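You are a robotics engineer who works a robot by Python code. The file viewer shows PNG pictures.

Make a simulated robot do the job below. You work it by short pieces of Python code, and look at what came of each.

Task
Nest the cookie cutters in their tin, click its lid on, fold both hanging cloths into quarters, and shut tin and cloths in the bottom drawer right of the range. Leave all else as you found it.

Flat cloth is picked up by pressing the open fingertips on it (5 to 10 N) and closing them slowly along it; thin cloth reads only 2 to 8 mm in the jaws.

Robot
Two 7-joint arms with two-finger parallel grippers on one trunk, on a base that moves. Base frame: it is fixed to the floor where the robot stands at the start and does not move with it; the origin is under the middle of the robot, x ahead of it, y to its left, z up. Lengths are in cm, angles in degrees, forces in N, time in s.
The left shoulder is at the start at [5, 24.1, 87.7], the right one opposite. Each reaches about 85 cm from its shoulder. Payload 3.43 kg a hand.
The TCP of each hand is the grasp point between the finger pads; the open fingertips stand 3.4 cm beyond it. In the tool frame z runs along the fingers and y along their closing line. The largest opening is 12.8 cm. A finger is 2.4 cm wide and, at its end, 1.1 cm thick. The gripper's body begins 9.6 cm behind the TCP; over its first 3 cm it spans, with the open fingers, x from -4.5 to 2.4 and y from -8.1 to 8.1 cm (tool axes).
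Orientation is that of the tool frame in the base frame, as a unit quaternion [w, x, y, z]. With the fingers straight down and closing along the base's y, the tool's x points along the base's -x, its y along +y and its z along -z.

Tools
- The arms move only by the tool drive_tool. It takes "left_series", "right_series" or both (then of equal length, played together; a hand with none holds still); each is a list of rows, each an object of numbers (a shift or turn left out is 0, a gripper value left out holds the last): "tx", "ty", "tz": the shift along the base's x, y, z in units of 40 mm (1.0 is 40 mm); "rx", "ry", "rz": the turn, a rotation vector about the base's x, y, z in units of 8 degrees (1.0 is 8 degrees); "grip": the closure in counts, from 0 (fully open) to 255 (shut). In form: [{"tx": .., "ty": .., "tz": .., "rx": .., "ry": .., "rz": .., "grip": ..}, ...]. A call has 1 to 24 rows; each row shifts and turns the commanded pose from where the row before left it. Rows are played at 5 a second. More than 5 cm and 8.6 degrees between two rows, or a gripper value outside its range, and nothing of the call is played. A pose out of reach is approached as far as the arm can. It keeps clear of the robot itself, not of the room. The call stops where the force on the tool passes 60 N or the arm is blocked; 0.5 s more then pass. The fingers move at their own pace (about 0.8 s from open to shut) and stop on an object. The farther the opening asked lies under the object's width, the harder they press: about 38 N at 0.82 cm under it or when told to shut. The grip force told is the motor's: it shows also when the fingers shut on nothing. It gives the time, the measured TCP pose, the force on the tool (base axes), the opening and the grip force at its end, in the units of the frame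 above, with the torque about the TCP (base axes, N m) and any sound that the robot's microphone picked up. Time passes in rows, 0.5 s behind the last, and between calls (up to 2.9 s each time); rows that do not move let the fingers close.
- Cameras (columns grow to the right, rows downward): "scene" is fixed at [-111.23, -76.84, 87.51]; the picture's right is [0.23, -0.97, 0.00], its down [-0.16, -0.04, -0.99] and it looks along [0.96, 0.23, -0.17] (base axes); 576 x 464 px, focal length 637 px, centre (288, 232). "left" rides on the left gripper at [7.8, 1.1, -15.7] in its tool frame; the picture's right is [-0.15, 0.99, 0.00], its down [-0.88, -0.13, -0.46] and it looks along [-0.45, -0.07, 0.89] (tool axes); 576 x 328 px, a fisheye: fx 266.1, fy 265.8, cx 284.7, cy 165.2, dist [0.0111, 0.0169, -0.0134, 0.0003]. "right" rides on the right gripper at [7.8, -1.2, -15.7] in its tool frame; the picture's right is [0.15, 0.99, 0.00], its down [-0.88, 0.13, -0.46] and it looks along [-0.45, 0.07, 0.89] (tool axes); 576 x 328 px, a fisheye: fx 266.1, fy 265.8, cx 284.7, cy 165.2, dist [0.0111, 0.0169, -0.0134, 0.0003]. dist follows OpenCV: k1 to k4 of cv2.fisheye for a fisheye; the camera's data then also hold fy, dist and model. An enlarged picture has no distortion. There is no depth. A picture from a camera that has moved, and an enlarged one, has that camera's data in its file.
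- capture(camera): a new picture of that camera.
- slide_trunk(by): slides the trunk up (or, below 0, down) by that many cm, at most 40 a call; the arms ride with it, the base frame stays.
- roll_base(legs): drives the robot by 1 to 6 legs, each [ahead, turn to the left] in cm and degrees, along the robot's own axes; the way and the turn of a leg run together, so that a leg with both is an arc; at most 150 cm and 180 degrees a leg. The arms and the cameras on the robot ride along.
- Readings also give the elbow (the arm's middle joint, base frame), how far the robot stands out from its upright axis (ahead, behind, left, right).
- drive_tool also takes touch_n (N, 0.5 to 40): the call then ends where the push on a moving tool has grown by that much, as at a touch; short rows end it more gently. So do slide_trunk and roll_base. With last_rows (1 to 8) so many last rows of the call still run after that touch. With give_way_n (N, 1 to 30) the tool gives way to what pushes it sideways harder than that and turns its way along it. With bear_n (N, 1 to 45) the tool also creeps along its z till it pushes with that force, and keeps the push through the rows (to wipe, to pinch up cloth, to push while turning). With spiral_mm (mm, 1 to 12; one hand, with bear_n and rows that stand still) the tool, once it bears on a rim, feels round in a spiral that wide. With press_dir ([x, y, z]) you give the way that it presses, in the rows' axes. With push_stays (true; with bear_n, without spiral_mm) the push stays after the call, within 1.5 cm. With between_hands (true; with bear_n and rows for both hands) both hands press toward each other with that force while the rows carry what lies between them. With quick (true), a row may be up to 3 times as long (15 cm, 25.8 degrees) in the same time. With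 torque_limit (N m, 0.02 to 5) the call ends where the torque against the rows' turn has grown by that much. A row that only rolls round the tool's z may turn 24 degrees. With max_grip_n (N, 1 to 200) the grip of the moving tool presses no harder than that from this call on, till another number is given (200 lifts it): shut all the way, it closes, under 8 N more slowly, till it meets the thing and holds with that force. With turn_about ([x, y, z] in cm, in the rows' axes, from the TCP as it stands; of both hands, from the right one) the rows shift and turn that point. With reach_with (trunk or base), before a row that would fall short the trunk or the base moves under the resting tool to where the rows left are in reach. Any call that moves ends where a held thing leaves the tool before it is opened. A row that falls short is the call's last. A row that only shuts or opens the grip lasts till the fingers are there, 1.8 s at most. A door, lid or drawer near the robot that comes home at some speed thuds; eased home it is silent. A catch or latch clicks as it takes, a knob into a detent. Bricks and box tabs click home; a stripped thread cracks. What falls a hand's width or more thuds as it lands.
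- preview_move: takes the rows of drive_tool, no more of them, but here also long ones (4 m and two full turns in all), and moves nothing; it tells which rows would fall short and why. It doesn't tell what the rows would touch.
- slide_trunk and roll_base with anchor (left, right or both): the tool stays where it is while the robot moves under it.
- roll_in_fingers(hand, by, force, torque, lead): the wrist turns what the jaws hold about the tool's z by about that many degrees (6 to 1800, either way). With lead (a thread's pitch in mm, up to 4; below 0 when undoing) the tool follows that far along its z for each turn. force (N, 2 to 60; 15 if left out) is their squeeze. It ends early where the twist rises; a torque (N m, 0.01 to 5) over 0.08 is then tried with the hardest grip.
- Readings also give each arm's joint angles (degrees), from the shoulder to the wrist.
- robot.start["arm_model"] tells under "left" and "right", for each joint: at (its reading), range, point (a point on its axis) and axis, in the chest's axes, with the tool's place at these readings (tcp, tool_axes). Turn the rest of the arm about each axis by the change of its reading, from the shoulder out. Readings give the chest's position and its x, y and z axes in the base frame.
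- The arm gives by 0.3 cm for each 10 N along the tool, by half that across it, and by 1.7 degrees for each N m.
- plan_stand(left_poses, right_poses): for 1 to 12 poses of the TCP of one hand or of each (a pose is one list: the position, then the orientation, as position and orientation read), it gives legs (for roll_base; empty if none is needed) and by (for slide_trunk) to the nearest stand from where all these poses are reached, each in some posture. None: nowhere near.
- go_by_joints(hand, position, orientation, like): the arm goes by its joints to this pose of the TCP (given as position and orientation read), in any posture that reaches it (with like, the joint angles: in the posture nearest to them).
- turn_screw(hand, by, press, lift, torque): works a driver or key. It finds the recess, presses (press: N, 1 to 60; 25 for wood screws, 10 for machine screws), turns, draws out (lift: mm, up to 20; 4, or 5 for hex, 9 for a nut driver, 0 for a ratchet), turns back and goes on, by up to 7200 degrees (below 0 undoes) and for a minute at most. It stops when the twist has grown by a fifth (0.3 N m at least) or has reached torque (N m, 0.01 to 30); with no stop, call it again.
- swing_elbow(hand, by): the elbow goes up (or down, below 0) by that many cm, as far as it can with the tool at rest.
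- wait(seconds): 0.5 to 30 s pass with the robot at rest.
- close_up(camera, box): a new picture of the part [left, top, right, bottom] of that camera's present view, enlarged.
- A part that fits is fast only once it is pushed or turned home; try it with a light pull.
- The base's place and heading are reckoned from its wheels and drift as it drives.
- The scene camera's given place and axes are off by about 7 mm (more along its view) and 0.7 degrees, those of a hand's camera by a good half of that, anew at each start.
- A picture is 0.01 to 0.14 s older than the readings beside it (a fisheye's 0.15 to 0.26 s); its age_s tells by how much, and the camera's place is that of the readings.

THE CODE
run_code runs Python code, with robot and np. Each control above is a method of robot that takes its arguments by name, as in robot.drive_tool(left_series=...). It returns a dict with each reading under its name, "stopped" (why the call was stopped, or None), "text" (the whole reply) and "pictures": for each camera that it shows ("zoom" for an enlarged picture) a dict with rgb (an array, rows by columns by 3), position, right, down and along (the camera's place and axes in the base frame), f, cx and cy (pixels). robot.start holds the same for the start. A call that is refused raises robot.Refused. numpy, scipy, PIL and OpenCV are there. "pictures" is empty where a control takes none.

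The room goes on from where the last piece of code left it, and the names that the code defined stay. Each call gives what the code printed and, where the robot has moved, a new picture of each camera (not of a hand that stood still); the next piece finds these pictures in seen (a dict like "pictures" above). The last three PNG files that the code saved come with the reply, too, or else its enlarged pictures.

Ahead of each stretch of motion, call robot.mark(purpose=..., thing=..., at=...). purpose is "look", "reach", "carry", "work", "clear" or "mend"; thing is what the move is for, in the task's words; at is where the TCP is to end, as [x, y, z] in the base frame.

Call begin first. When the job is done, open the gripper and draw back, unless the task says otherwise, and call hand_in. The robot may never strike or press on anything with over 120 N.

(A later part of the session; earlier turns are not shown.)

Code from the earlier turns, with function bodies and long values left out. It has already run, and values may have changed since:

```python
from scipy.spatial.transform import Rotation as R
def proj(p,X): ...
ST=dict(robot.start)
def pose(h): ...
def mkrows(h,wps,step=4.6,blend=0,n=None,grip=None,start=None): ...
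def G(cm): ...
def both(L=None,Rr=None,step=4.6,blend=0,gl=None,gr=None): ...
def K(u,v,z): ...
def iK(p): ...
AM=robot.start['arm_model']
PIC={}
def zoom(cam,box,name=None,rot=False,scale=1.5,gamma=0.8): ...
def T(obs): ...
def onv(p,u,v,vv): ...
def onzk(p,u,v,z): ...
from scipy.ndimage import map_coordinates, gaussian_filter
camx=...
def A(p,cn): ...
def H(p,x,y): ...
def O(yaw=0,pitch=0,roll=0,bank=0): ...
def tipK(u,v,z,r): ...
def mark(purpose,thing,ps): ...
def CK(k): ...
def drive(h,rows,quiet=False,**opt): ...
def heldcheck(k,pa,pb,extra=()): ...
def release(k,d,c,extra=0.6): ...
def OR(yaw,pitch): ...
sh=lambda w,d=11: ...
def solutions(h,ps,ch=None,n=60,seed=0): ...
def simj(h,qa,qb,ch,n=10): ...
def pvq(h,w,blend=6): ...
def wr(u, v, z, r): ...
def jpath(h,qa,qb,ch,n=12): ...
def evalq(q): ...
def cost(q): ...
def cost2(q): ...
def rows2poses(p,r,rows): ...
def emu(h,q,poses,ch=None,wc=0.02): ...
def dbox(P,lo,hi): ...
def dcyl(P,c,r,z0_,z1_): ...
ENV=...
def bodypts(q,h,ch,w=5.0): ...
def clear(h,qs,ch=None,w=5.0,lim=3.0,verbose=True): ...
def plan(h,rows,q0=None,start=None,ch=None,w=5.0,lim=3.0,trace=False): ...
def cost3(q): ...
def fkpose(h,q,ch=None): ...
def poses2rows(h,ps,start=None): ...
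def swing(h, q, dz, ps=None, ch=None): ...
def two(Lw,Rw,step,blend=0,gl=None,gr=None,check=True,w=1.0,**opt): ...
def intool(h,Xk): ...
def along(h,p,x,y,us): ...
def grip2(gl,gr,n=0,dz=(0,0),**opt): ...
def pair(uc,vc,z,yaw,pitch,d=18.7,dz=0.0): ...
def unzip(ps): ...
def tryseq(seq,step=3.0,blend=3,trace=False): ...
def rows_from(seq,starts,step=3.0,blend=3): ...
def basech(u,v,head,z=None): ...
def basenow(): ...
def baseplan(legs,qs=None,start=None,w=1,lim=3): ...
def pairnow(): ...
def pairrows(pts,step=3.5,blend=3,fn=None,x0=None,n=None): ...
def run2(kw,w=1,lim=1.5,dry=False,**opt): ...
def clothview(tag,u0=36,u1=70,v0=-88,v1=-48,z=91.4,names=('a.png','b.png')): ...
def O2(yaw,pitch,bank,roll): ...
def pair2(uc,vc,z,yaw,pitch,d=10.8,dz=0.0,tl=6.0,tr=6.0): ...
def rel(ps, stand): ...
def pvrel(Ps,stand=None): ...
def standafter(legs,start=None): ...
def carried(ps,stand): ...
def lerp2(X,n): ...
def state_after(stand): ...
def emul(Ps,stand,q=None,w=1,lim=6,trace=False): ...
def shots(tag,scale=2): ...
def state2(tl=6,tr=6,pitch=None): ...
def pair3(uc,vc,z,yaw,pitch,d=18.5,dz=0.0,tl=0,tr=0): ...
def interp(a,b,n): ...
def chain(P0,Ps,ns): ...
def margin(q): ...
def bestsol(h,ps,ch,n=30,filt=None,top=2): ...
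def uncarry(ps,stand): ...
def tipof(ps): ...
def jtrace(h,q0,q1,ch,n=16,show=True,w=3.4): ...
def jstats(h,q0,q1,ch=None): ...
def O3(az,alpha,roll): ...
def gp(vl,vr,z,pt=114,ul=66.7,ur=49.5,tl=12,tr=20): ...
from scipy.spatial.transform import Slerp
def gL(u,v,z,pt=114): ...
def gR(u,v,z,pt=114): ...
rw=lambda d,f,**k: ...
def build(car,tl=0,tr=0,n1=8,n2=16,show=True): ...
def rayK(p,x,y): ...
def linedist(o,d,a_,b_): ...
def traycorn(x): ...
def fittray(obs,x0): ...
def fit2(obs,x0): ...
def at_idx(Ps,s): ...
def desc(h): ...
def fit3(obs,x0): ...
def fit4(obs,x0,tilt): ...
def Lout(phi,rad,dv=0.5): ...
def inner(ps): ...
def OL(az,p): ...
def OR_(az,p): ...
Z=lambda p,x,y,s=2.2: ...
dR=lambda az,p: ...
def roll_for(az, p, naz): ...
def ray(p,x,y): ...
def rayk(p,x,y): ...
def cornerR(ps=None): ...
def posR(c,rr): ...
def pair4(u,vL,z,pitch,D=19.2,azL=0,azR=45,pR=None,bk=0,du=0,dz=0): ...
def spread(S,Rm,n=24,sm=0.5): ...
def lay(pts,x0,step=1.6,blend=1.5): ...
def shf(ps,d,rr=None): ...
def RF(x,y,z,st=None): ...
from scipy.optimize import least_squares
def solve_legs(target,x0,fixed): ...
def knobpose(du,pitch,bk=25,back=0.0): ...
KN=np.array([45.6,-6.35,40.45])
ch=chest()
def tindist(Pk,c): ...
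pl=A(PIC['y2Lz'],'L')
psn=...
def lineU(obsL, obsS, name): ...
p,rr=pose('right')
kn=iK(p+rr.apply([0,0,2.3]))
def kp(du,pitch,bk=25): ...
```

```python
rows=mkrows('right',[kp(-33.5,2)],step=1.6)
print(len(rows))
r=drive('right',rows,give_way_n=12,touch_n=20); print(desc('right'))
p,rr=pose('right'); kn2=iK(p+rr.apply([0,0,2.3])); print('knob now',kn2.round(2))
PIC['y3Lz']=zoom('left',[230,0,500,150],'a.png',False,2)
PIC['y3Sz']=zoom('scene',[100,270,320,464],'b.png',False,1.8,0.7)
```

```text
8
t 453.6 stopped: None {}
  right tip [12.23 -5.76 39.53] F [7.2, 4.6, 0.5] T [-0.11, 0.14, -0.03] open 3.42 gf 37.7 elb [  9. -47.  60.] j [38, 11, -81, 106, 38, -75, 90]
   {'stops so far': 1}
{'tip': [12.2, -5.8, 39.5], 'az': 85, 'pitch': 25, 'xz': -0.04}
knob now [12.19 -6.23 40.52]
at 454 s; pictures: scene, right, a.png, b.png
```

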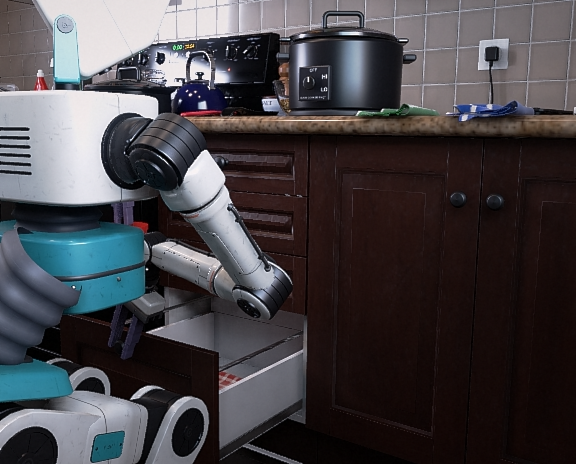

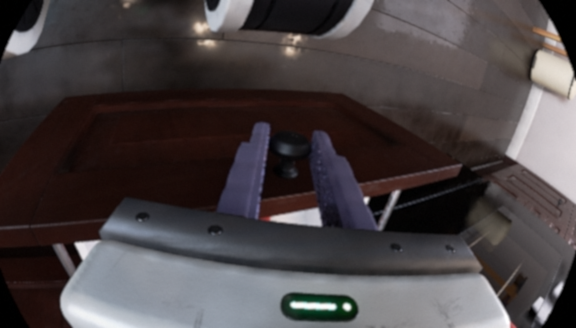

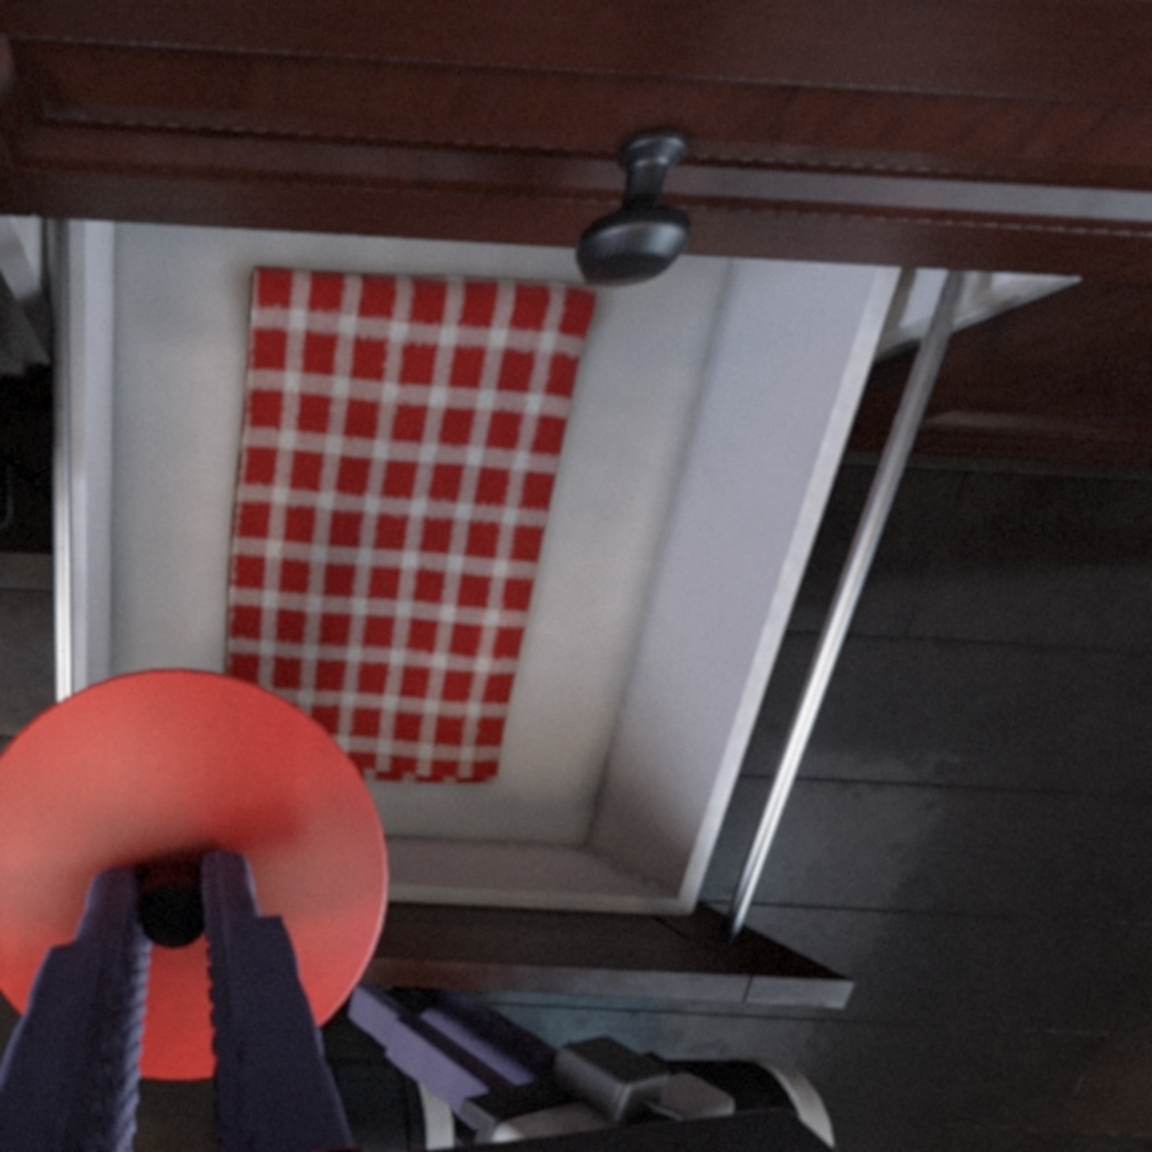

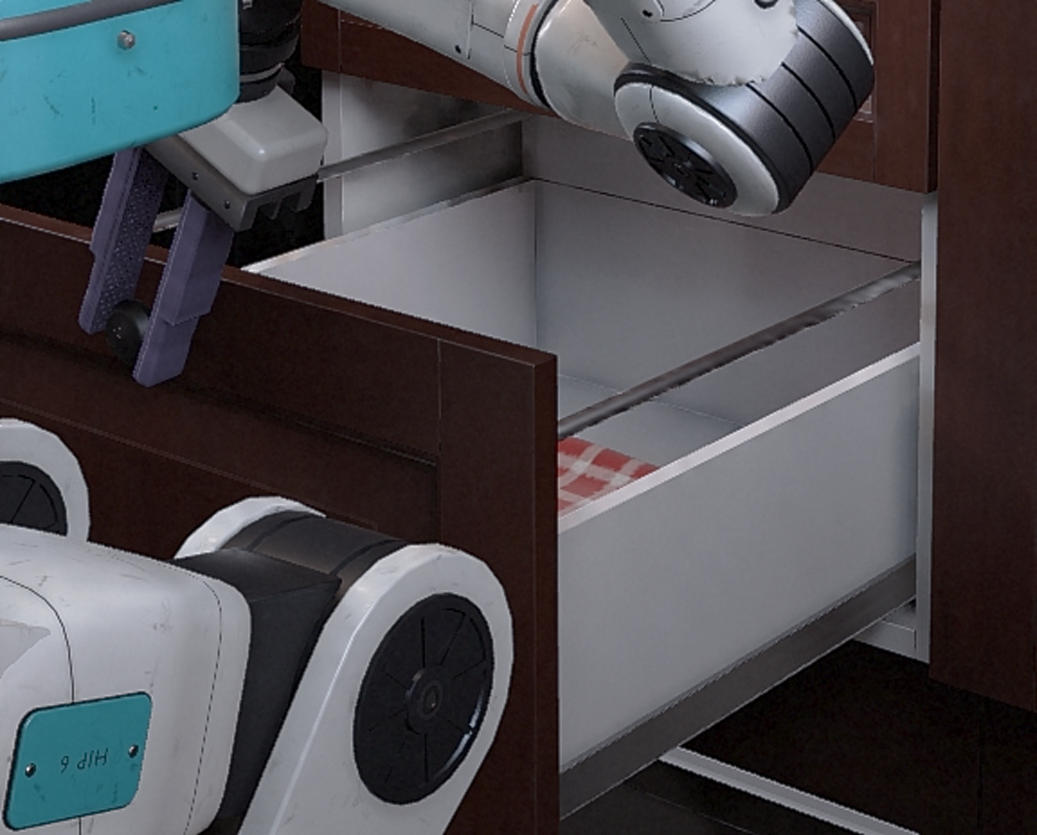

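```python
p2=A(PIC['y2Lz'],'L'); p3=A(PIC['y3Lz'],'L'); du=kn[0]-kn2[0]
def samp(p,U,V,z):
    X=np.array([K(u,v,z) for u,v in zip(U.ravel(),V.ravel())]); q=proj(p,X)
    return np.stack([map_coordinates(p['rgb'][...,c].astype(float),[q[:,1],q[:,0]],order=1) for c in range(3)],-1).reshape(*U.shape,3)
U,V=np.meshgrid(np.arange(24.5,45,0.25),np.arange(-16,-4,0.25),indexing='ij')
for z in np.arange(16,25,0.5):
    a=samp(p3,U,V,z)[...,1]; b=samp(p2,U+du,V,z)[...,1]
    a=a-gaussian_filter(a,10); b=b-gaussian_filter(b,10)
    print(z,round(float((a*b).sum()/np.sqrt((a*a).sum()*(b*b).sum())),3),end=' | ')
print()
def par(q2,q3,name):
    s=least_squares(lambda x:np.concatenate([proj(p2,K(x[0]+du,x[1],x[2]))-(np.array(q2)/2-0.25),proj(p3,K(*x))-(np.array(q3)/2-0.25)]),[25,-10,20]); print(name,s.x.round(2),s.fun.round(1))
par((615,730),(587,846),'floor corner'); par((722,757),(680,898),'wall inner top corner'); par((924,815),(854,982),'panel top corner'); par((523,649),(496,770),'pile corner'); par((785,785),(735,935),'rail')
ps3=PIC['y3Sz']
for z in(18,19,20,21): print(z,'far edge L',onzk(p3,253/2,268/2,z).round(1),onzk(p3,597/2,288/2,z).round(1),'scene',onzk(ps3,572/1.8,436/1.8,z).round(1),onzk(ps3,658/1.8,466/1.8,z).round(1),'back',onzk(ps3,560/1.8,378/1.8,z).round(1),onzk(ps3,738/1.8,421/1.8,z).round(1))
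```

```text
16.0 0.809 | 16.5 0.864 | 17.0 0.91 | 17.5 0.947 | 18.0 0.974 | 18.5 0.989 | 19.0 0.989 | 19.5 0.973 | 20.0 0.942 | 20.5 0.897 | 21.0 0.842 | 21.5 0.779 | 22.0 0.707 | 22.5 0.626 | 23.0 0.535 | 23.5 0.449 | 24.0 0.381 | 24.5 0.328 | 
floor corner [ 17.93 -26.38  19.57] [ 0.3  0.1 -0.3 -0.1]
wall inner top corner [ 17.68 -26.54  33.07] [ 0.3  0.1 -0.4 -0.1]
panel top corner [ 16.46 -30.37  44.16] [ 0.  0. -0. -0.]
pile corner [ 23.57 -18.29  17.84] [-0.7 -0.1  0.7  0.1]
rail [ 16.74 -27.67  37.68] [ 0.4  0.1 -0.4 -0.1]
18 far edge L [55.6  4.7 18. ] [ 55.5 -18.5  18. ] scene [55.4  0.6 18. ] [54.6 -7.2 18. ] back [63.1  8.1 18. ] [63.6 -6.9 18. ]
19 far edge L [55.2  4.8 19. ] [ 55.1 -18.1  19. ] scene [53.5 -1.  19. ] [52.7 -8.7 19. ] back [61.1  6.4 19. ] [61.6 -8.4 19. ]
20 far edge L [54.9  4.8 20. ] [ 54.8 -17.7  20. ] scene [51.6 -2.6 20. ] [ 50.8 -10.2  20. ] back [59.1  4.7 20. ] [59.6 -9.9 20. ]
21 far edge L [54.6  4.9 21. ] [ 54.4 -17.3  21. ] scene [49.7 -4.2 21. ] [ 48.9 -11.7  21. ] back [57.1  3.  21. ] [ 57.6 -11.4  21. ]
at 454 s; pictures: none, as the robot has not moved
```

```python
ENV['panel']=lambda P:np.minimum(dbox(P,[14.6,-31.4,14],[16.5,18.7,43.7]),dbox(P,[16.4,-28.9,17],[17.9,15.7,32.3]))
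ENV['rwall']=lambda P:np.minimum(dbox(P,[16.4,-28.9,17],[62,-27.0,32.3]),dbox(P,[16.4,-29.3,35.8],[62,-27.6,38]))
ENV['lwall']=lambda P:np.minimum(dbox(P,[16.4,14.0,17],[62,15.7,32.3]),dbox(P,[16.4,14.3,35.8],[62,16.2,38]))
ENV['dfloor']=lambda P:dbox(P,[16.4,-28.9,15],[62,15.7,18.5])
ENV['knobs']=lambda P:np.min([dbox(P,[44.6,-8.1,z-1.7],[48,-4.6,z+1.7]) for z in(50.6,65.2,79.5)],0)
p,rr=pose('left'); print(desc('left'))
for h in('left','right'): print(h,[ (round(j['range'][0]),round(j['range'][1])) for j in robot.start['arm_model'][h]['joints']] if 'joints' in robot.start['arm_model'][h] else robot.start['arm_model'][h].keys())
```

```text
{'tip': [26.3, 7.9, 65.0], 'az': 13, 'pitch': 4, 'xz': 0.07}
left dict_keys(['at', 'range', 'point', 'axis', 'slides', 'tcp', 'tool_axes'])
right dict_keys(['at', 'range', 'point', 'axis', 'slides', 'tcp', 'tool_axes'])
at 454 s; pictures: none, as the robot has not moved
```

```python
print(AM['left']['range'],AM['right']['range'])
p,rr=pose('right')
W1=(p-rr.apply([0,0,7]),rr)
for pt in(55,65,75,88):
  for az in(-10,5):
    rB=O(az,pt,-90); gB=tipK(42.6,-73.5,91.4,rB); pre=(gB[0]-rB.apply([0,0,7]),rB)
    s=Slerp([0,1],R.concatenate([rr,rB]))
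    W2=tipK(24,-32,58,s(0.35)); W3=tipK(31,-64,86,s(0.85))
    rows=mkrows('right',[W1,W2,W3,pre,gB],blend=5)
    print('pitch',pt,'az',az); plan('right',rows,w=5,lim=2)
```

```text
[[-66.0, 170.0], [-23.0, 147.0], [-147.0, 147.0], [2.0, 144.0], [-164.0, 164.0], [-115.0, 115.0], [-172.0, 172.0]] [[-66.0, 170.0], [-23.0, 147.0], [-147.0, 147.0], [2.0, 144.0], [-164.0, 164.0], [-115.0, 115.0], [-172.0, 172.0]]
pitch 55 az -10
right 23 rows; max err 0.0 0.0 end q [ 94.  78. -50.  90.  70. -82. -71.] elbow [ -1. -74.  86.]
   right close: {('fingers', 'counter'): (0.5, 22), ('fingers', 'panel'): (0.9, 1)}
pitch 55 az 5
right 24 rows; max err 0.0 0.0 end q [ 89.  78. -43.  80.  84. -80. -93.] elbow [ -1. -74.  86.]
   right close: {('fingers', 'counter'): (0.7, 23), ('fingers', 'panel'): (0.9, 1)}
pitch 65 az -10
right 23 rows; max err 0.0 0.0 end q [ 91.  88. -56. 100.  70. -65. -65.] elbow [ -6. -75.  86.]
   right close: {('fingers', 'counter'): (0.0, 22), ('fingers', 'panel'): (0.9, 1)}
pitch 65 az 5
right 23 rows; max err 0.0 0.0 end q [ 88.  89. -53.  90.  92. -60. -92.] elbow [ -6. -75.  86.]
   right close: {('fingers', 'counter'): (0.1, 22), ('fingers', 'panel'): (0.9, 1)}
pitch 75 az -10
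right 23 rows; max err 1.2 2.5 end q [ 92.  95. -65. 108.  62. -48. -56.] elbow [ -9. -75.  85.]
   right close: {('fingers', 'counter'): (0.0, 22), ('fingers', 'panel'): (1.0, 1)}
pitch 75 az 5
right 23 rows; max err 2.9 5.2 end q [ 91.  97. -65.  96.  96. -41. -93.] elbow [-10. -75.  85.]
   right close: {('fingers', 'counter'): (0.0, 22), ('fingers', 'panel'): (0.9, 1)}
pitch 88 az -10
right 22 rows; max err 5.5 9.9 end q [ 95. 101. -79. 114.  36. -31. -34.] elbow [-12. -75.  85.]
   right close: {('fingers', 'counter'): (0.0, 21), ('fingers', 'panel'): (0.9, 1)}
pitch 88 az 5
right 23 rows; max err 8.2 12.8 end q [  86.  103.  -72.  102.  105.  -15. -101.] elbow [-14. -75.  85.]
   right close: {('fingers', 'counter'): (0.0, 22), ('fingers', 'panel'): (0.9, 1)}
at 454 s; pictures: none, as the robot has not moved
```

```python
pL,rL=pose('left')
tinP=tipK(26.5,-8,24.0,rL)
rows=mkrows('left',[tipK(26.5,-6,46,rL),tinP],blend=4); qT,psT=plan('left',rows,w=1.7,lim=4)
print(robot.preview_move(left_series=rows)['text'][:200])
for az in(0,-10,-20,-30):
  for ro in(90,):
    rG=O(az,60,ro); gG=tipK(42.7,-54.5,91.4,rG); pre=(gG[0]-rG.apply([0,0,7]),rG)
    s=Slerp([0,1],R.concatenate([rL,rG]))
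    rows=mkrows('left',[tipK(26.5,-8,46,rL),tipK(28,-22,66,s(0.5)),tipK(31,-44,88,s(0.95)),pre,gG],blend=5,start=psT)
    print('green az',az,ro); q,ps=plan('left',rows,q0=qT,start=psT,w=5,lim=3)
    rows=mkrows('left',[tipK(30,-46,96,rG),tipK(34,-5,66,O(0,45,ro)),tipK(42,-1,38,O(0,45,ro)),tipK(38,-1,26,O(0,33,ro)),tipK(34.5,-1,21,O(0,27,ro))],blend=4,start=ps)
    plan('left',rows,q0=q,start=ps,w=1.2,lim=3,trace=(az==-20))
rB=O(0,60,-90); gB=tipK(42.7,-73.5,91.4,rB); pre=(gB[0]-rB.apply([0,0,7]),rB); s=Slerp([0,1],R.concatenate([rr,rB]))
rows=mkrows('right',[W1,tipK(24,-32,58,s(0.35)),tipK(31,-64,86,s(0.85)),pre,gB],blend=5); q,ps=plan('right',rows,w=5,lim=2)
rows=mkrows('right',[tipK(30,-68,96,rB),tipK(34,-20,66,O(0,45,-90)),tipK(42,-15,38,O(0,45,-90)),tipK(38,-15,26,O(0,33,-90)),tipK(34.5,-15,21,O(0,27,-90))],blend=4,start=ps)
plan('right',rows,q0=q,start=ps,w=1.2,lim=3,trace=True)
```

```text
left 12 rows; max err 0.0 0.0 end q [  65.   15. -120.   73.   67.  -50.  -97.] elbow [14. 12. 71.]
   left close: {('body', 'panel'): (2.8, 10)}
every row is in reach
green az 0 90
left 24 rows; max err 36.2 31.2 end q [126. -22. -89.  21.  67. -81. -16.] elbow [ 11.  -8. 101.]
   left close: {('body', 'panel'): (2.8, 0), ('fingers', 'cooker'): (0.0, 21)}
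left 27 rows; max err 33.5 29.0 end q [  60.   21. -126.   69.   27.  -35.   10.] elbow [12. 15. 69.]
   left close: {('forearm', 'panel'): (1.3, 26), ('wrist', 'panel'): (2.1, 26), ('body', 'panel'): (1.6, 26), ('fingers', 'cooker'): (0.0, 0), ('fingers', 'dfloor'): (1.7, 26)}
green az -10 90
left 23 rows; max err 30.1 24.8 end q [124. -22. -87.  26.  67. -73. -23.] elbow [ 11.  -8. 100.]
   left close: {('body', 'cooker'): (2.5, 22), ('body', 'panel'): (2.8, 0), ('fingers', 'cooker'): (0.0, 20)}
left 27 rows; max err 27.1 22.5 end q [  60.   21. -125.   69.   27.  -35.    9.] elbow [12. 15. 69.]
   left close: {('forearm', 'panel'): (1.3, 26), ('wrist', 'panel'): (2.1, 26), ('body', 'panel'): (1.6, 26), ('fingers', 'cooker'): (0.0, 0), ('fingers', 'dfloor'): (1.7, 26)}
green az -20 90
left 23 rows; max err 24.0 19.1 end q [122. -22. -85.  30.  67. -65. -32.] elbow [12. -8. 99.]
   left close: {('body', 'cooker'): (2.7, 22), ('body', 'panel'): (2.8, 0), ('fingers', 'cooker'): (0.0, 20)}
left 27 rows; max err 20.7 16.6 end q [  59.   21. -124.   69.   27.  -36.    8.] elbow [12. 15. 68.]
      [123. -22. -85.  35.  68. -67. -30.] [ 12.  -8. 100.] [ 27. -31. 111.]
      [127. -22. -84.  44.  70. -70. -26.] [ 11.  -8. 101.] [ 22. -34. 111.]
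      [131. -22. -83.  54.  72. -74. -21.] [  9.  -8. 103.] [ 16. -36. 111.]
      [133. -22. -82.  64.  73. -77. -16.] [  8.  -8. 104.] [ 10. -38. 109.]
      [133. -18. -82.  75.  74. -80. -11.] [  9.  -6. 104.] [  8. -36. 108.]
      [131. -12. -84.  85.  73. -81.  -6.] [ 10.  -3. 104.] [  9. -33. 106.]
      [129.  -6. -86.  93.  72. -82.  -2.] [ 12.  -0. 104.] [  9. -30. 104.]
      [127.  -1. -88. 101.  71. -82.   2.] [ 12.   3. 103.] [ 10. -27. 102.]
      [125.   4. -90. 108.  70. -82.   5.] [ 13.   6. 102.] [ 10. -24.  99.]
      [123.   9. -93. 114.  69. -82.   7.] [ 13.   8. 101.] [ 11. -21.  97.]
      [121.  15. -96. 119.  66. -81.   9.] [ 14.  11. 100.] [ 12. -18.  95.]
      [119.  20. -99. 123.  64. -81.  10.] [13. 14. 99.] [ 12. -15.  93.]
      [ 117.   25. -102.  127.   61.  -80.   10.] [13. 17. 97.] [ 13. -12.  91.]
      [ 115.   31. -106.  129.   57.  -78.   10.] [12. 20. 96.] [14. -9. 88.]
      [ 113.   37. -109.  131.   53.  -76.    9.] [11. 22. 94.] [15. -7. 86.]
      [ 109.   39. -113.  130.   47.  -74.    9.] [11. 23. 92.] [16. -5. 83.]
      [ 103.   39. -116.  127.   39.  -71.   10.] [11. 24. 89.] [17. -4. 79.]
      [  97.   39. -119.  123.   32.  -68.   12.] [12. 23. 87.] [18. -3. 74.]
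      [  92.   38. -121.  117.   26.  -64.   13.] [12. 23. 84.] [19. -3. 70.]
      [  86.   36. -122.  110.   21.  -60.   14.] [13. 22. 82.] [20. -2. 66.]
      [  80.   34. -122.  103.   16.  -56.   16.] [13. 21. 79.] [22. -2. 62.]
      [  75.   32. -122.   95.   14.  -52.   17.] [13. 20. 76.] [23. -1. 58.]
      [  71.   29. -122.   88.   14.  -48.   17.] [13. 19. 74.] [23. -1. 54.]
      [  67.   27. -123.   82.   17.  -43.   15.] [13. 18. 72.] [23. -1. 51.]
      [  63.   24. -123.   75.   21.  -39.   12.] [13. 16. 70.] [23. -1. 48.]
      [  61.   22. -124.   71.   25.  -37.   10.] [12. 15. 69.] [23. -1. 46.]
      [  59.   21. -124.   69.   27.  -36.    8.] [12. 15. 68.] [22. -1. 45.]
   left close: {('forearm', 'panel'): (1.3, 26), ('wrist', 'panel'): (2.1, 26), ('body', 'panel'): (1.6, 26), ('fingers', 'cooker'): (0.0, 0), ('fingers', 'dfloor'): (1.7, 26)}
green az -30 90
left 23 rows; max err 18.3 14.1 end q [119. -22. -82.  33.  70. -59. -43.] elbow [13. -8. 98.]
   left close: {('body', 'cooker'): (2.4, 22), ('body', 'panel'): (2.8, 0), ('fingers', 'counter'): (2.5, 22), ('fingers', 'cooker'): (0.0, 21)}
left 27 rows; max err 14.5 11.4 end q [  59.   22. -123.   69.   26.  -36.    7.] elbow [12. 15. 68.]
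   left close: {('forearm', 'panel'): (1.3, 26), ('wrist', 'panel'): (2.1, 26), ('body', 'panel'): (1.6, 26), ('fingers', 'cooker'): (0.7, 0), ('fingers', 'dfloor'): (1.7, 26)}
right 23 rows; max err 0.0 0.0 end q [ 88.  84. -48.  89.  82. -70. -84.] elbow [ -4. -74.  86.]
   right close: {('fingers', 'counter'): (0.4, 22), ('fingers', 'panel'): (0.9, 1)}
right 28 rows; max err 0.0 0.0 end q [  46.   -8. -104.   41.   27.  -49.   -2.] elbow [ 11. -37.  63.]
      [ 89.  87. -48.  93.  83. -72. -82.] [ -5. -75.  86.] [ 18. -73. 106.]
      [ 90.  90. -46.  99.  85. -75. -79.] [ -7. -75.  86.] [ 14. -71. 107.]
      [ 93.  94. -44. 105.  88. -79. -75.] [ -9. -75.  86.] [ 10. -70. 108.]
      [ 94.  96. -42. 111.  90. -82. -71.] [-10. -75.  86.] [  8. -67. 109.]
      [ 94.  96. -42. 118.  89. -83. -64.] [-10. -75.  86.] [  7. -64. 108.]
      [ 93.  94. -43. 124.  86. -83. -56.] [ -9. -75.  86.] [  8. -60. 106.]
      [ 91.  90. -44. 130.  82. -84. -48.] [ -7. -75.  86.] [  9. -56. 104.]
      [ 90.  84. -45. 135.  78. -88. -39.] [ -4. -75.  86.] [  9. -53. 102.]
      [ 89.  77. -48. 138.  73. -92. -31.] [  0. -73.  86.] [ 10. -49. 100.]
      [ 89.  68. -52. 141.  67. -97. -23.] [  4. -72.  85.] [ 10. -45.  98.]
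      [  88.   59.  -57.  141.   62. -101.  -17.] [  9. -69.  85.] [ 11. -41.  96.]
      [  88.   51.  -63.  140.   57. -105.  -11.] [ 12. -66.  85.] [ 12. -37.  94.]
      [  87.   42.  -68.  137.   52. -107.   -5.] [ 15. -62.  84.] [ 12. -33.  92.]
      [  86.   34.  -73.  134.   48. -108.   -1.] [ 18. -59.  83.] [ 13. -30.  90.]
      [  85.   27.  -78.  128.   45. -107.    2.] [ 19. -55.  83.] [ 14. -26.  88.]
      [  84.   20.  -82.  123.   43. -106.    4.] [ 20. -51.  82.] [ 15. -22.  86.]
      [  82.   16.  -86.  117.   39. -103.    6.] [ 20. -49.  80.] [ 16. -20.  83.]
      [ 79.  15. -90. 113.  34. -98.   7.] [ 20. -49.  79.] [ 17. -19.  79.]
      [ 76.  14. -94. 108.  30. -93.   7.] [ 20. -48.  77.] [ 18. -18.  75.]
      [ 72.  12. -97. 101.  26. -88.   8.] [ 19. -47.  75.] [ 19. -17.  70.]
      [  69.   10. -100.   93.   22.  -82.    9.] [ 19. -46.  73.] [ 20. -17.  66.]
      [  65.    7. -102.   84.   19.  -76.    9.] [ 18. -44.  71.] [ 22. -16.  62.]
      [  61.    3. -103.   75.   17.  -70.    9.] [ 17. -43.  69.] [ 23. -15.  58.]
      [  58.    1. -104.   67.   18.  -65.    8.] [ 16. -41.  67.] [ 23. -15.  54.]
      [  54.   -2. -104.   59.   21.  -60.    6.] [ 15. -40.  66.] [ 23. -15.  51.]
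      [  50.   -5. -104.   50.   24.  -55.    3.] [ 13. -38.  64.] [ 23. -15.  48.]
      [  47.   -7. -104.   44.   26.  -51.   -1.] [ 12. -37.  63.] [ 23. -15.  46.]
      [  46.   -8. -104.   41.   27.  -49.   -2.] [ 11. -37.  63.] [ 22. -15.  45.]
   right close: {('forearm', 'panel'): (1.1, 27), ('wrist', 'panel'): (2.1, 27), ('body', 'panel'): (1.6, 27), ('camera', 'rwall'): (2.1, 27), ('fingers', 'counter'): (1.2, 0), ('fingers', 'dfloor'): (1.7, 27)}
at 454 s; pictures: scene
```

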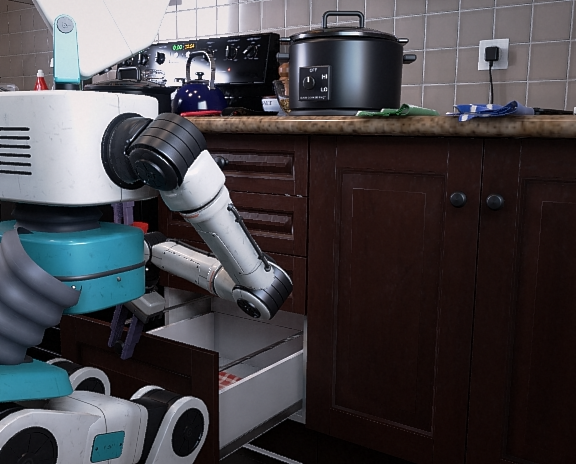

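```python
p,rr=pose('right')
rG=O(0,60,-90); gG=tipK(42.7,-54.5,91.4,rG); preG=(gG[0]-rG.apply([0,0,7]),rG); s=Slerp([0,1],R.concatenate([rr,rG]))
rows=mkrows('right',[W1,tipK(22,-27,58,s(0.35)),tipK(31,-49,86,s(0.85)),preG],blend=5); q,ps=plan('right',rows,w=5,lim=3)
print(robot.preview_move(right_series=rows)['text'][:200])
for az,bk in((0,20),(0,25),(10,15),(10,20)):
    print('az',az,'bank',bk)
    Ob=lambda pt,b=bk:O(az,pt,-90,b)
    rows=mkrows('right',[tipK(31,-50,95,rG),tipK(36,-14,64,O(az+10,55,-90,5)),tipK(46.5,-3.5,36,Ob(55)),tipK(41,-4.2,26,Ob(40)),tipK(36.5,-4.5,22,Ob(30))],blend=3,start=ps)
    plan('right',rows,q0=q,start=ps,w=1.2,lim=3.5,trace=(az,bk)==(10,15))
```

```text
right 19 rows; max err 0.0 0.0 end q [105.  74. -53. 118.  75. -90. -48.] elbow [  1. -73.  88.]
   right close: {('fingers', 'panel'): (0.9, 1)}
every row is in reach
az 0 bank 20
right 24 rows; max err 0.0 0.0 end q [ 42. -22. -98.  16.  26. -22.  -1.] elbow [  8. -30.  63.]
   right close: {('forearm', 'panel'): (0.7, 23), ('wrist', 'panel'): (2.7, 23), ('body', 'panel'): (2.9, 23), ('fingers', 'cabinet'): (1.3, 18), ('fingers', 'dfloor'): (2.3, 23), ('fingers', 'knobs'): (1.5, 16)}
az 0 bank 25
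right 24 rows; max err 0.0 0.0 end q [  43.  -16. -103.   23.   24.  -19.    9.] elbow [  9. -32.  63.]
   right close: {('forearm', 'panel'): (0.5, 23), ('wrist', 'panel'): (2.7, 23), ('body', 'panel'): (2.9, 23), ('fingers', 'cabinet'): (1.3, 18), ('fingers', 'dfloor'): (2.2, 23), ('fingers', 'knobs'): (1.5, 16)}
az 10 bank 15
right 24 rows; max err 1.2 0.8 end q [ 42. -22. -95.  12.  38. -21. -26.] elbow [  8. -30.  64.]
      [106.  74. -53. 121.  76. -92. -45.] [  1. -73.  88.] [ 12. -53. 108.]
      [108.  73. -52. 126.  78. -97. -39.] [  1. -73.  89.] [  9. -51. 108.]
      [108.  70. -53. 131.  78. -97. -33.] [  3. -72.  89.] [  8. -48. 107.]
      [105.  67. -56. 135.  74. -95. -27.] [  4. -71.  89.] [  9. -45. 104.]
      [102.  63. -59. 138.  69. -94. -22.] [  6. -70.  89.] [  9. -43. 101.]
      [ 99.  58. -64. 140.  63. -93. -17.] [  9. -69.  88.] [ 10. -40.  98.]
      [ 96.  53. -68. 141.  57. -92. -12.] [ 11. -67.  87.] [ 11. -38.  95.]
      [ 93.  47. -73. 140.  50. -91.  -9.] [ 14. -64.  86.] [ 12. -35.  92.]
      [ 90.  41. -77. 137.  43. -90.  -6.] [ 16. -62.  85.] [ 13. -32.  90.]
      [ 87.  36. -82. 134.  37. -88.  -5.] [ 17. -59.  83.] [ 13. -30.  87.]
      [ 84.  30. -85. 130.  32. -86.  -3.] [ 18. -57.  82.] [ 14. -27.  84.]
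      [ 81.  25. -88. 124.  27. -83.  -3.] [ 19. -54.  80.] [ 15. -24.  81.]
      [ 77.  21. -91. 118.  22. -79.  -1.] [ 19. -52.  78.] [ 16. -22.  78.]
      [ 73.  18. -94. 111.  17. -75.   1.] [ 19. -50.  75.] [ 18. -20.  73.]
      [ 69.  15. -96. 102.  12. -71.   4.] [ 19. -49.  73.] [ 19. -19.  69.]
      [ 65.  11. -97.  93.   8. -66.   7.] [ 18. -47.  71.] [ 20. -17.  65.]
      [ 61.   6. -97.  82.   4. -60.  10.] [ 17. -44.  69.] [ 22. -15.  61.]
      [ 57.   1. -98.  69.  -0. -53.  13.] [ 16. -41.  67.] [ 23. -14.  57.]
      [ 53.  -7. -98.  52.  -4. -45.  17.] [ 14. -37.  66.] [ 25. -12.  53.]
      [ 50. -13. -98.  39.  -4. -37.  18.] [ 12. -34.  65.] [ 25. -12.  50.]
      [ 47. -15. -98.  32.   4. -31.  11.] [ 11. -33.  64.] [ 25. -12.  48.]
      [ 45. -18. -99.  23.  17. -25.  -1.] [ 10. -31.  64.] [ 25. -13.  46.]
      [ 43. -21. -97.  17.  31. -23. -16.] [  9. -30.  64.] [ 24. -13.  45.]
      [ 42. -22. -95.  12.  38. -21. -26.] [  8. -30.  64.] [ 25. -14.  44.]
   right close: {('forearm', 'panel'): (2.0, 23), ('body', 'panel'): (3.4, 23), ('fingers', 'cabinet'): (1.1, 18), ('fingers', 'dfloor'): (2.0, 23), ('fingers', 'knobs'): (1.7, 16)}
az 10 bank 20
right 24 rows; max err 0.0 0.0 end q [  44.  -17. -102.   20.   43.  -18.  -20.] elbow [  9. -32.  63.]
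   right close: {('forearm', 'panel'): (2.1, 23), ('body', 'panel'): (3.4, 23), ('fingers', 'cabinet'): (1.1, 18), ('fingers', 'dfloor'): (2.3, 23), ('fingers', 'knobs'): (1.6, 16)}
at 454 s; pictures: scene
```

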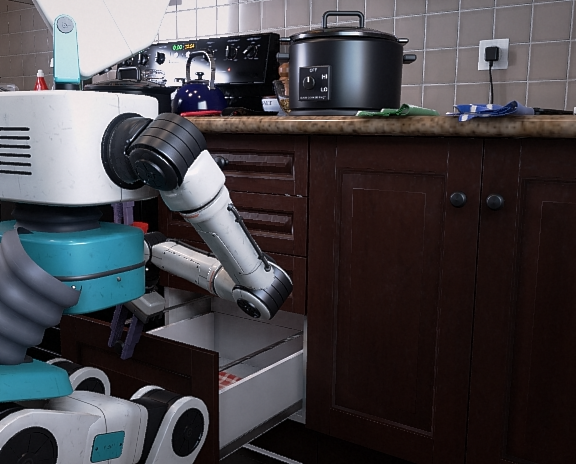

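```python
p,rr=pose('right'); pL,rL=pose('left')
W1=(p-rr.apply([0,0,7]),rr)
rG=O(0,60,-90); gG=tipK(42.7,-54.5,91.4,rG); preG=tipK(35.5,-54.5,93.6,rG); s=Slerp([0,1],R.concatenate([rr,rG]))
Rw=[W1,tipK(22,-27,58,s(0.35)),tipK(31,-49,86,s(0.85)),preG]
Lw=[tipK(26.3,4,50,rL),tipK(25.8,2,27,rL)]
kw=both(Lw,Rw,step=4.4,blend=5)
kw['left_series']=[dict(tx=0.0)]+kw['left_series']; kw['right_series']=[dict(grip=G(5.0))]+kw['right_series']
print(len(kw['right_series']))
run2(kw,w=3,lim=3.5,dry=True)
# mutual clearance
oL=emu('left',ST['left_joint angles'],rows2poses(*pose('left'),kw['left_series']),None,0.003); oR=emu('right',ST['right_joint angles'],rows2poses(*pose('right'),kw['right_series']),None,0.003)
PL=rows2poses(*pose('left'),kw['left_series'])
for a,b,pl_ in zip(oL,oR,PL):
    A_=bodypts(a[0],'left',ch,1.7); B_=bodypts(b[0],'right',ch,5)
    d2=min((np.linalg.norm(X[:,None]-Y[None],axis=2).min()-ra-rb,k,k2) for k,(X,ra) in B_.items() for k2,(Y,rb) in A_.items())
    d=min(float(tindist(iK(X.T).T,tipof(pl_)).min()-rad) for k,(X,rad) in B_.items())
    print(round(d2[0],1),round(d,1),end=' | ')
```

```text
20
left 20 rows; max err 0.0 0.0 end q [  67.   33. -117.   86.   64.  -50. -104.] elbow [11. 21. 73.]
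   left close: {('body', 'panel'): (2.1, 19)}
right 20 rows; max err 0.0 0.0 end q [103.  77. -53. 122.  75. -89. -47.] elbow [ -1. -74.  88.]
   right close: {('fingers', 'panel'): (1.0, 2)}
  -> every row is in reach
16.1 10.9 | 15.7 10.5 | 14.4 11.3 | 11.6 12.5 | 10.9 14.5 | 10.6 16.0 | 11.9 18.1 | 13.6 21.1 | 16.4 24.9 | 20.2 29.4 | 24.4 34.5 | 27.7 39.9 | 31.6 45.4 | 35.9 51.1 | 37.2 57.0 | 37.2 62.8 | 37.2 68.7 | 37.2 70.7 | 37.2 71.9 | 37.2 72.4 |
at 454 s; pictures: scene
```

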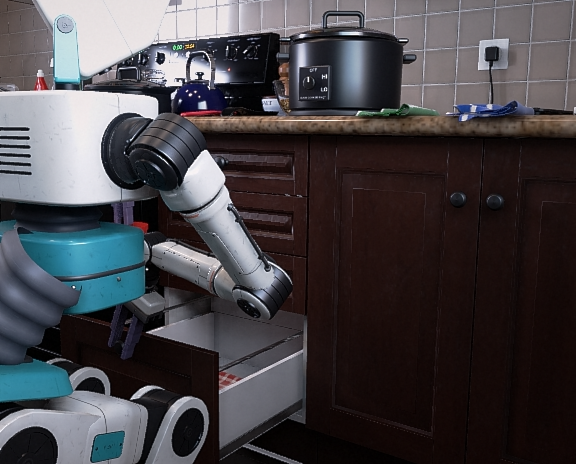

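```python
rL2=R.from_euler('z',-10,degrees=True)*rL
Lw=[tipK(26.3,4,50,rL2),tipK(25.8,2,27,rL2)]
W1=(p-rr.apply([0,0,8.5]),rr); Rw[0]=W1
kw=both(Lw,Rw,step=4.4,blend=5)
kw['left_series']=[dict(tx=0.0)]+kw['left_series']; kw['right_series']=[dict(grip=G(5.0))]+kw['right_series']
mark('carry','tin',Lw[-1])
r=run2(kw,w=3,lim=3.5)
shots('y4')
```

```text
left 21 rows; max err 0.0 0.0 end q [  67.   34. -117.   86.   64.  -50. -114.] elbow [11. 21. 73.]
   left close: {('body', 'panel'): (3.4, 20)}
right 21 rows; max err 0.0 0.0 end q [104.  77. -54. 122.  75. -89. -47.] elbow [ -1. -74.  88.]
   right close: {('fingers', 'panel'): (1.2, 0)}
  -> every row is in reach
t 459.3 stopped: None {}
  left tip [25.68  1.99 26.99] F [1.6, -1.1, -2.2] T [0.32, 0.37, -0.01] open 1.66 gf 38.4 elb [12. 20. 75.] j [71, 32, -123, 86, 67, -46, -112]
  right tip [ 35.45 -54.66  93.55] F [0.6, -1.3, 0.6] T [0.06, 0.15, 0.21] open 5.0 gf 0.0 elb [ -1. -74.  88.] j [107, 78, -57, 122, 75, -88, -46]
   {'stops so far': 1}
at 459 s; pictures: scene, right, left, a.png, b.png
```

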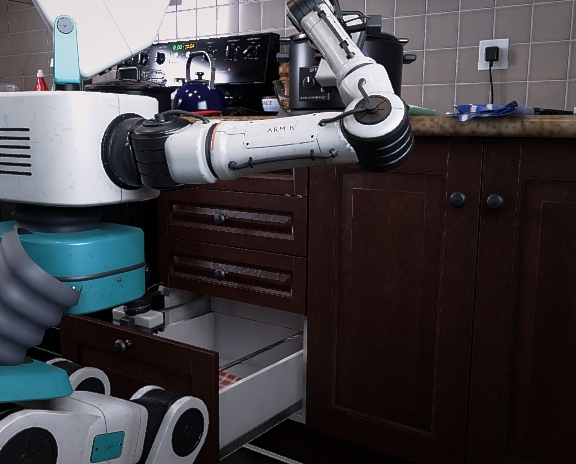

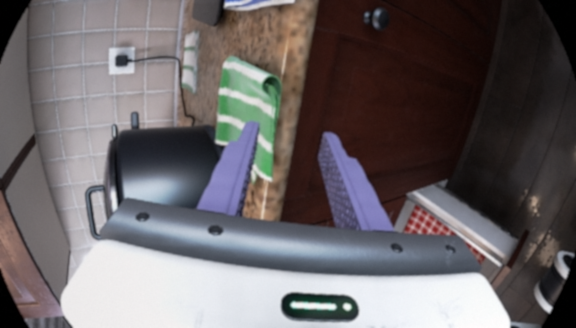

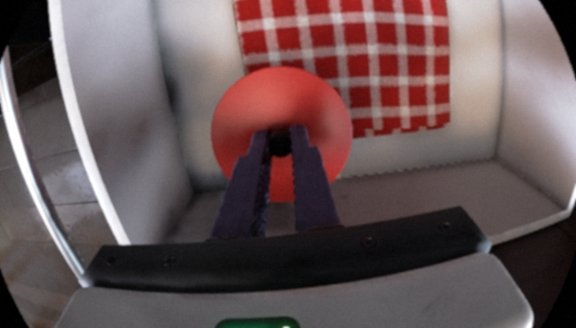

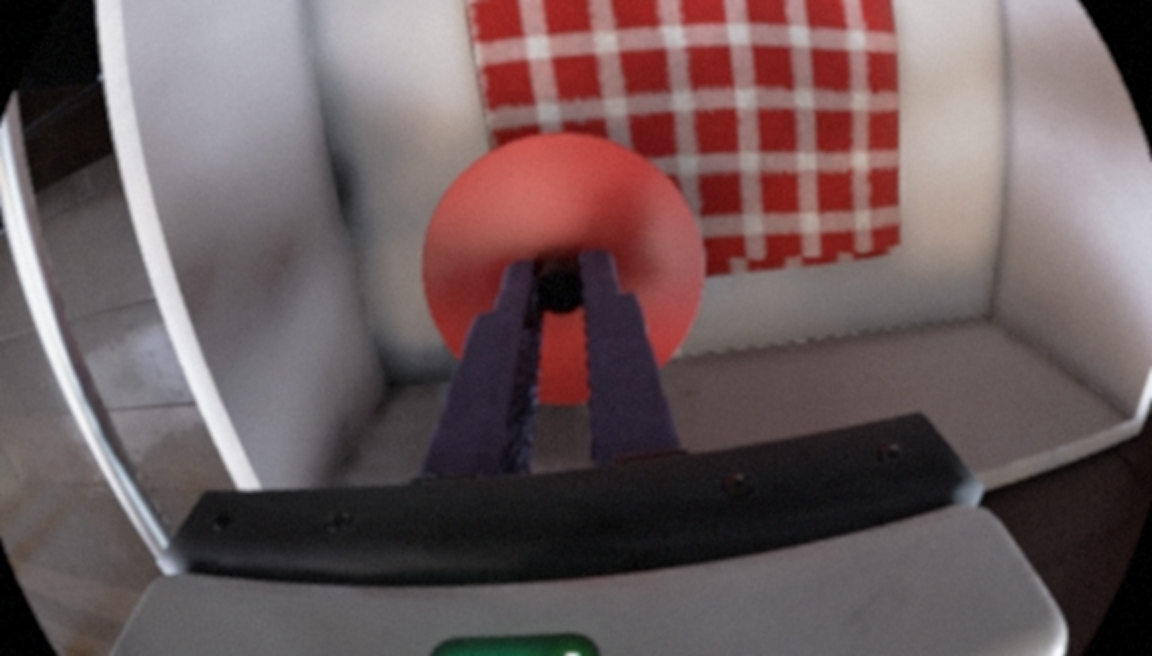

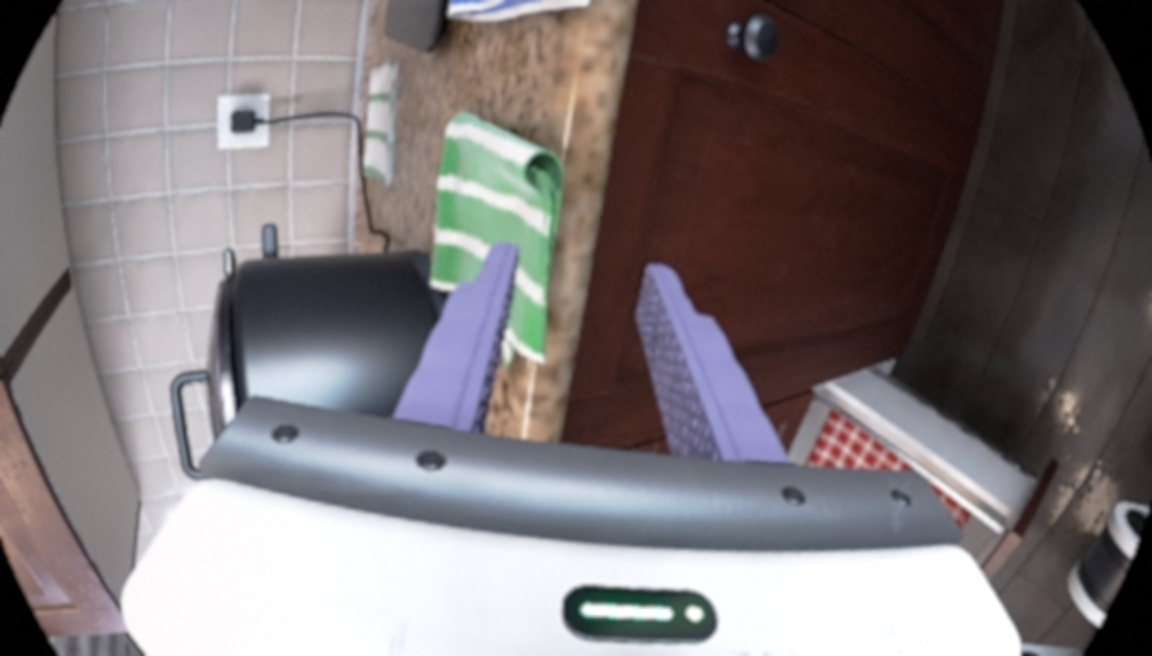

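```python
p4=A(PIC['y4Lf'],'L')
print('floor corner',T([H(p4,992,318),H(p3,587,846)]))
print('towel corner',T([H(p4,901,243),H(p3,496,770)]))
print('wall corner',T([H(p4,1134,420),H(p3,680,898)]))
for z in(17.5,18.5,19.5): print(z,'FL corner',onzk(p4,387/2,383/2,z).round(1),'FR',onzk(p4,992/2,318/2,z).round(1),'towel L',onzk(p4,492/2,140/2,z).round(1),'towel front',onzk(p4,708/2,277/2,z).round(1))
```

```text
floor corner (array([ 17.66, -26.59,  19.08]), [0.19, 0.19])
towel corner (array([ 23.73, -17.35,  19.78]), [0.14, 0.14])
wall corner (array([ 17.41, -26.82,  32.62]), [0.15, 0.15])
17.5 FL corner [17.5 14.7 17.5] FR [ 16.6 -28.1  17.5] towel L [31.1  5.2 17.5] towel front [21.9 -5.8 17.5]
18.5 FL corner [18.  14.3 18.5] FR [ 17.1 -27.1  18.5] towel L [31.2  5.  18.5] towel front [22.3 -5.6 18.5]
19.5 FL corner [18.5 13.8 19.5] FR [ 17.7 -26.1  19.5] towel L [31.2  4.9 19.5] towel front [22.6 -5.4 19.5]
at 459 s; pictures: none, as the robot has not moved
```

```python
tg=tipK(26.2,1.5,25.6,rL2); mark('carry','tin',tipK(26.2,1.5,24.8,rL2))
rows=poses2rows('left',interp(pose('left'),tg,2))+[dict(tz=-0.07)]*9
r=drive('left',rows,touch_n=6)
shots('y5')
```

```text
t 461.8 stopped: stopped in row 9 (left hand): the force on the tool changed by as much as was asked; the commanded pose now lies on the row's line, as far along as the tool got {}
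  left tip [26.32  1.49 24.35] F [2.7, -1.9, 0.7] T [0.44, 0.48, -0.02] open 1.66 gf 38.4 elb [12. 19. 73.] j [68, 29, -122, 80, 67, -44, -114]
   {'stops so far': 1, 'stopped in row 9 (left hand)': "the force on the tool changed by as much as was asked; the commanded pose now lies on the row's line, as far along as the tool got"}
at 462 s; pictures: scene, left, a.png, b.png
```

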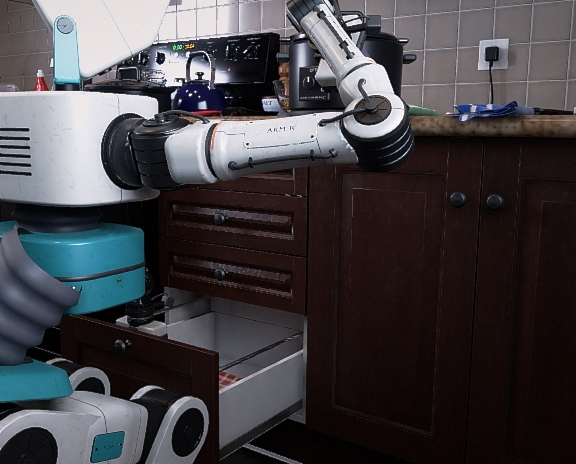

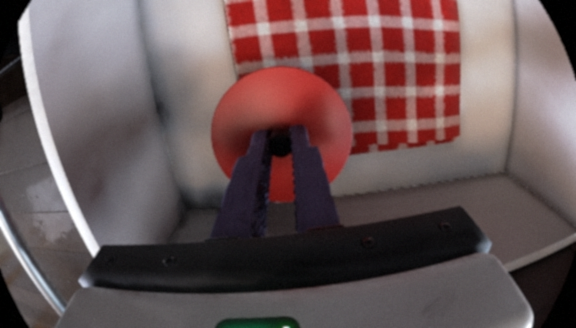

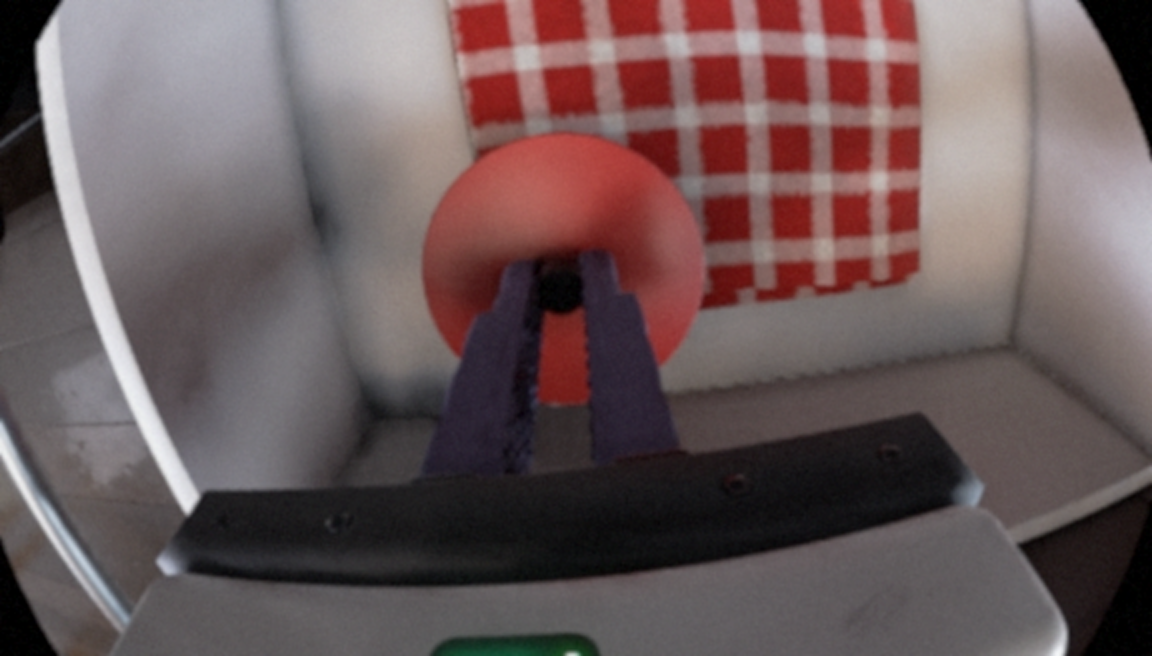

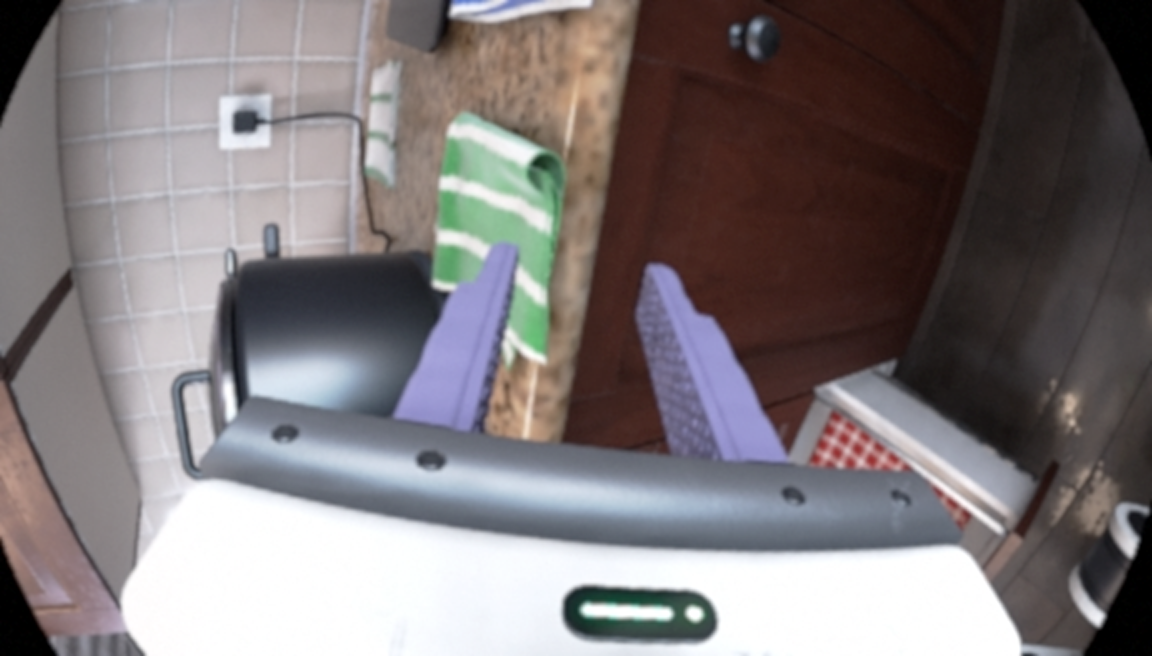

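```python
PIC['y5Rz']=zoom('right',[225,45,335,195],'a.png',False,2,0.9)
PIC['y5Rz2']=zoom('right',[245,65,305,130],'b.png',False,1.8,0.9)
print(iK(PIC['y5Rz']['position']))
print([k for k in PIC.keys()][-60:])
```

```text
[ 19.29 -62.2  103.98]
['u7Rf', 'u8Lf', 'u8Rf', 'u8L', 'u8R', 'u9Lf', 'u9Rf', 'u9L', 'u9R', 'v0Lf', 'v0Rf', 'v0L', 'v0R', 'v1Lf', 'v1Rf', 'v1L', 'v1R', 'v2Lf', 'v2Rf', 'v2L', 'v2R', 'v3Lf', 'v3Rf', 'v4Lf', 'v4Rf', 'v6Lf', 'v6Rf', 'v6L', 'v6R', 'drS', 'w0L', 'w1L', 'w2R0', 'w2R', 'x0Lf', 'x0Rf', 'x0R', 'x0L', 'x0S', 'x1R', 'y0Lf', 'y0Rf', 'y0Rz', 'y1Lf', 'y1Rf', 'y2Lf', 'y2Rf', 'y2Lz', 'y2Sz', 'y2Lz2', 'y2Lz3', 'y2Sz2', 'y3Lz', 'y3Sz', 'y4Lf', 'y4Rf', 'y5Lf', 'y5Rf', 'y5Rz', 'y5Rz2']
at 462 s; pictures: a.png, b.png
```

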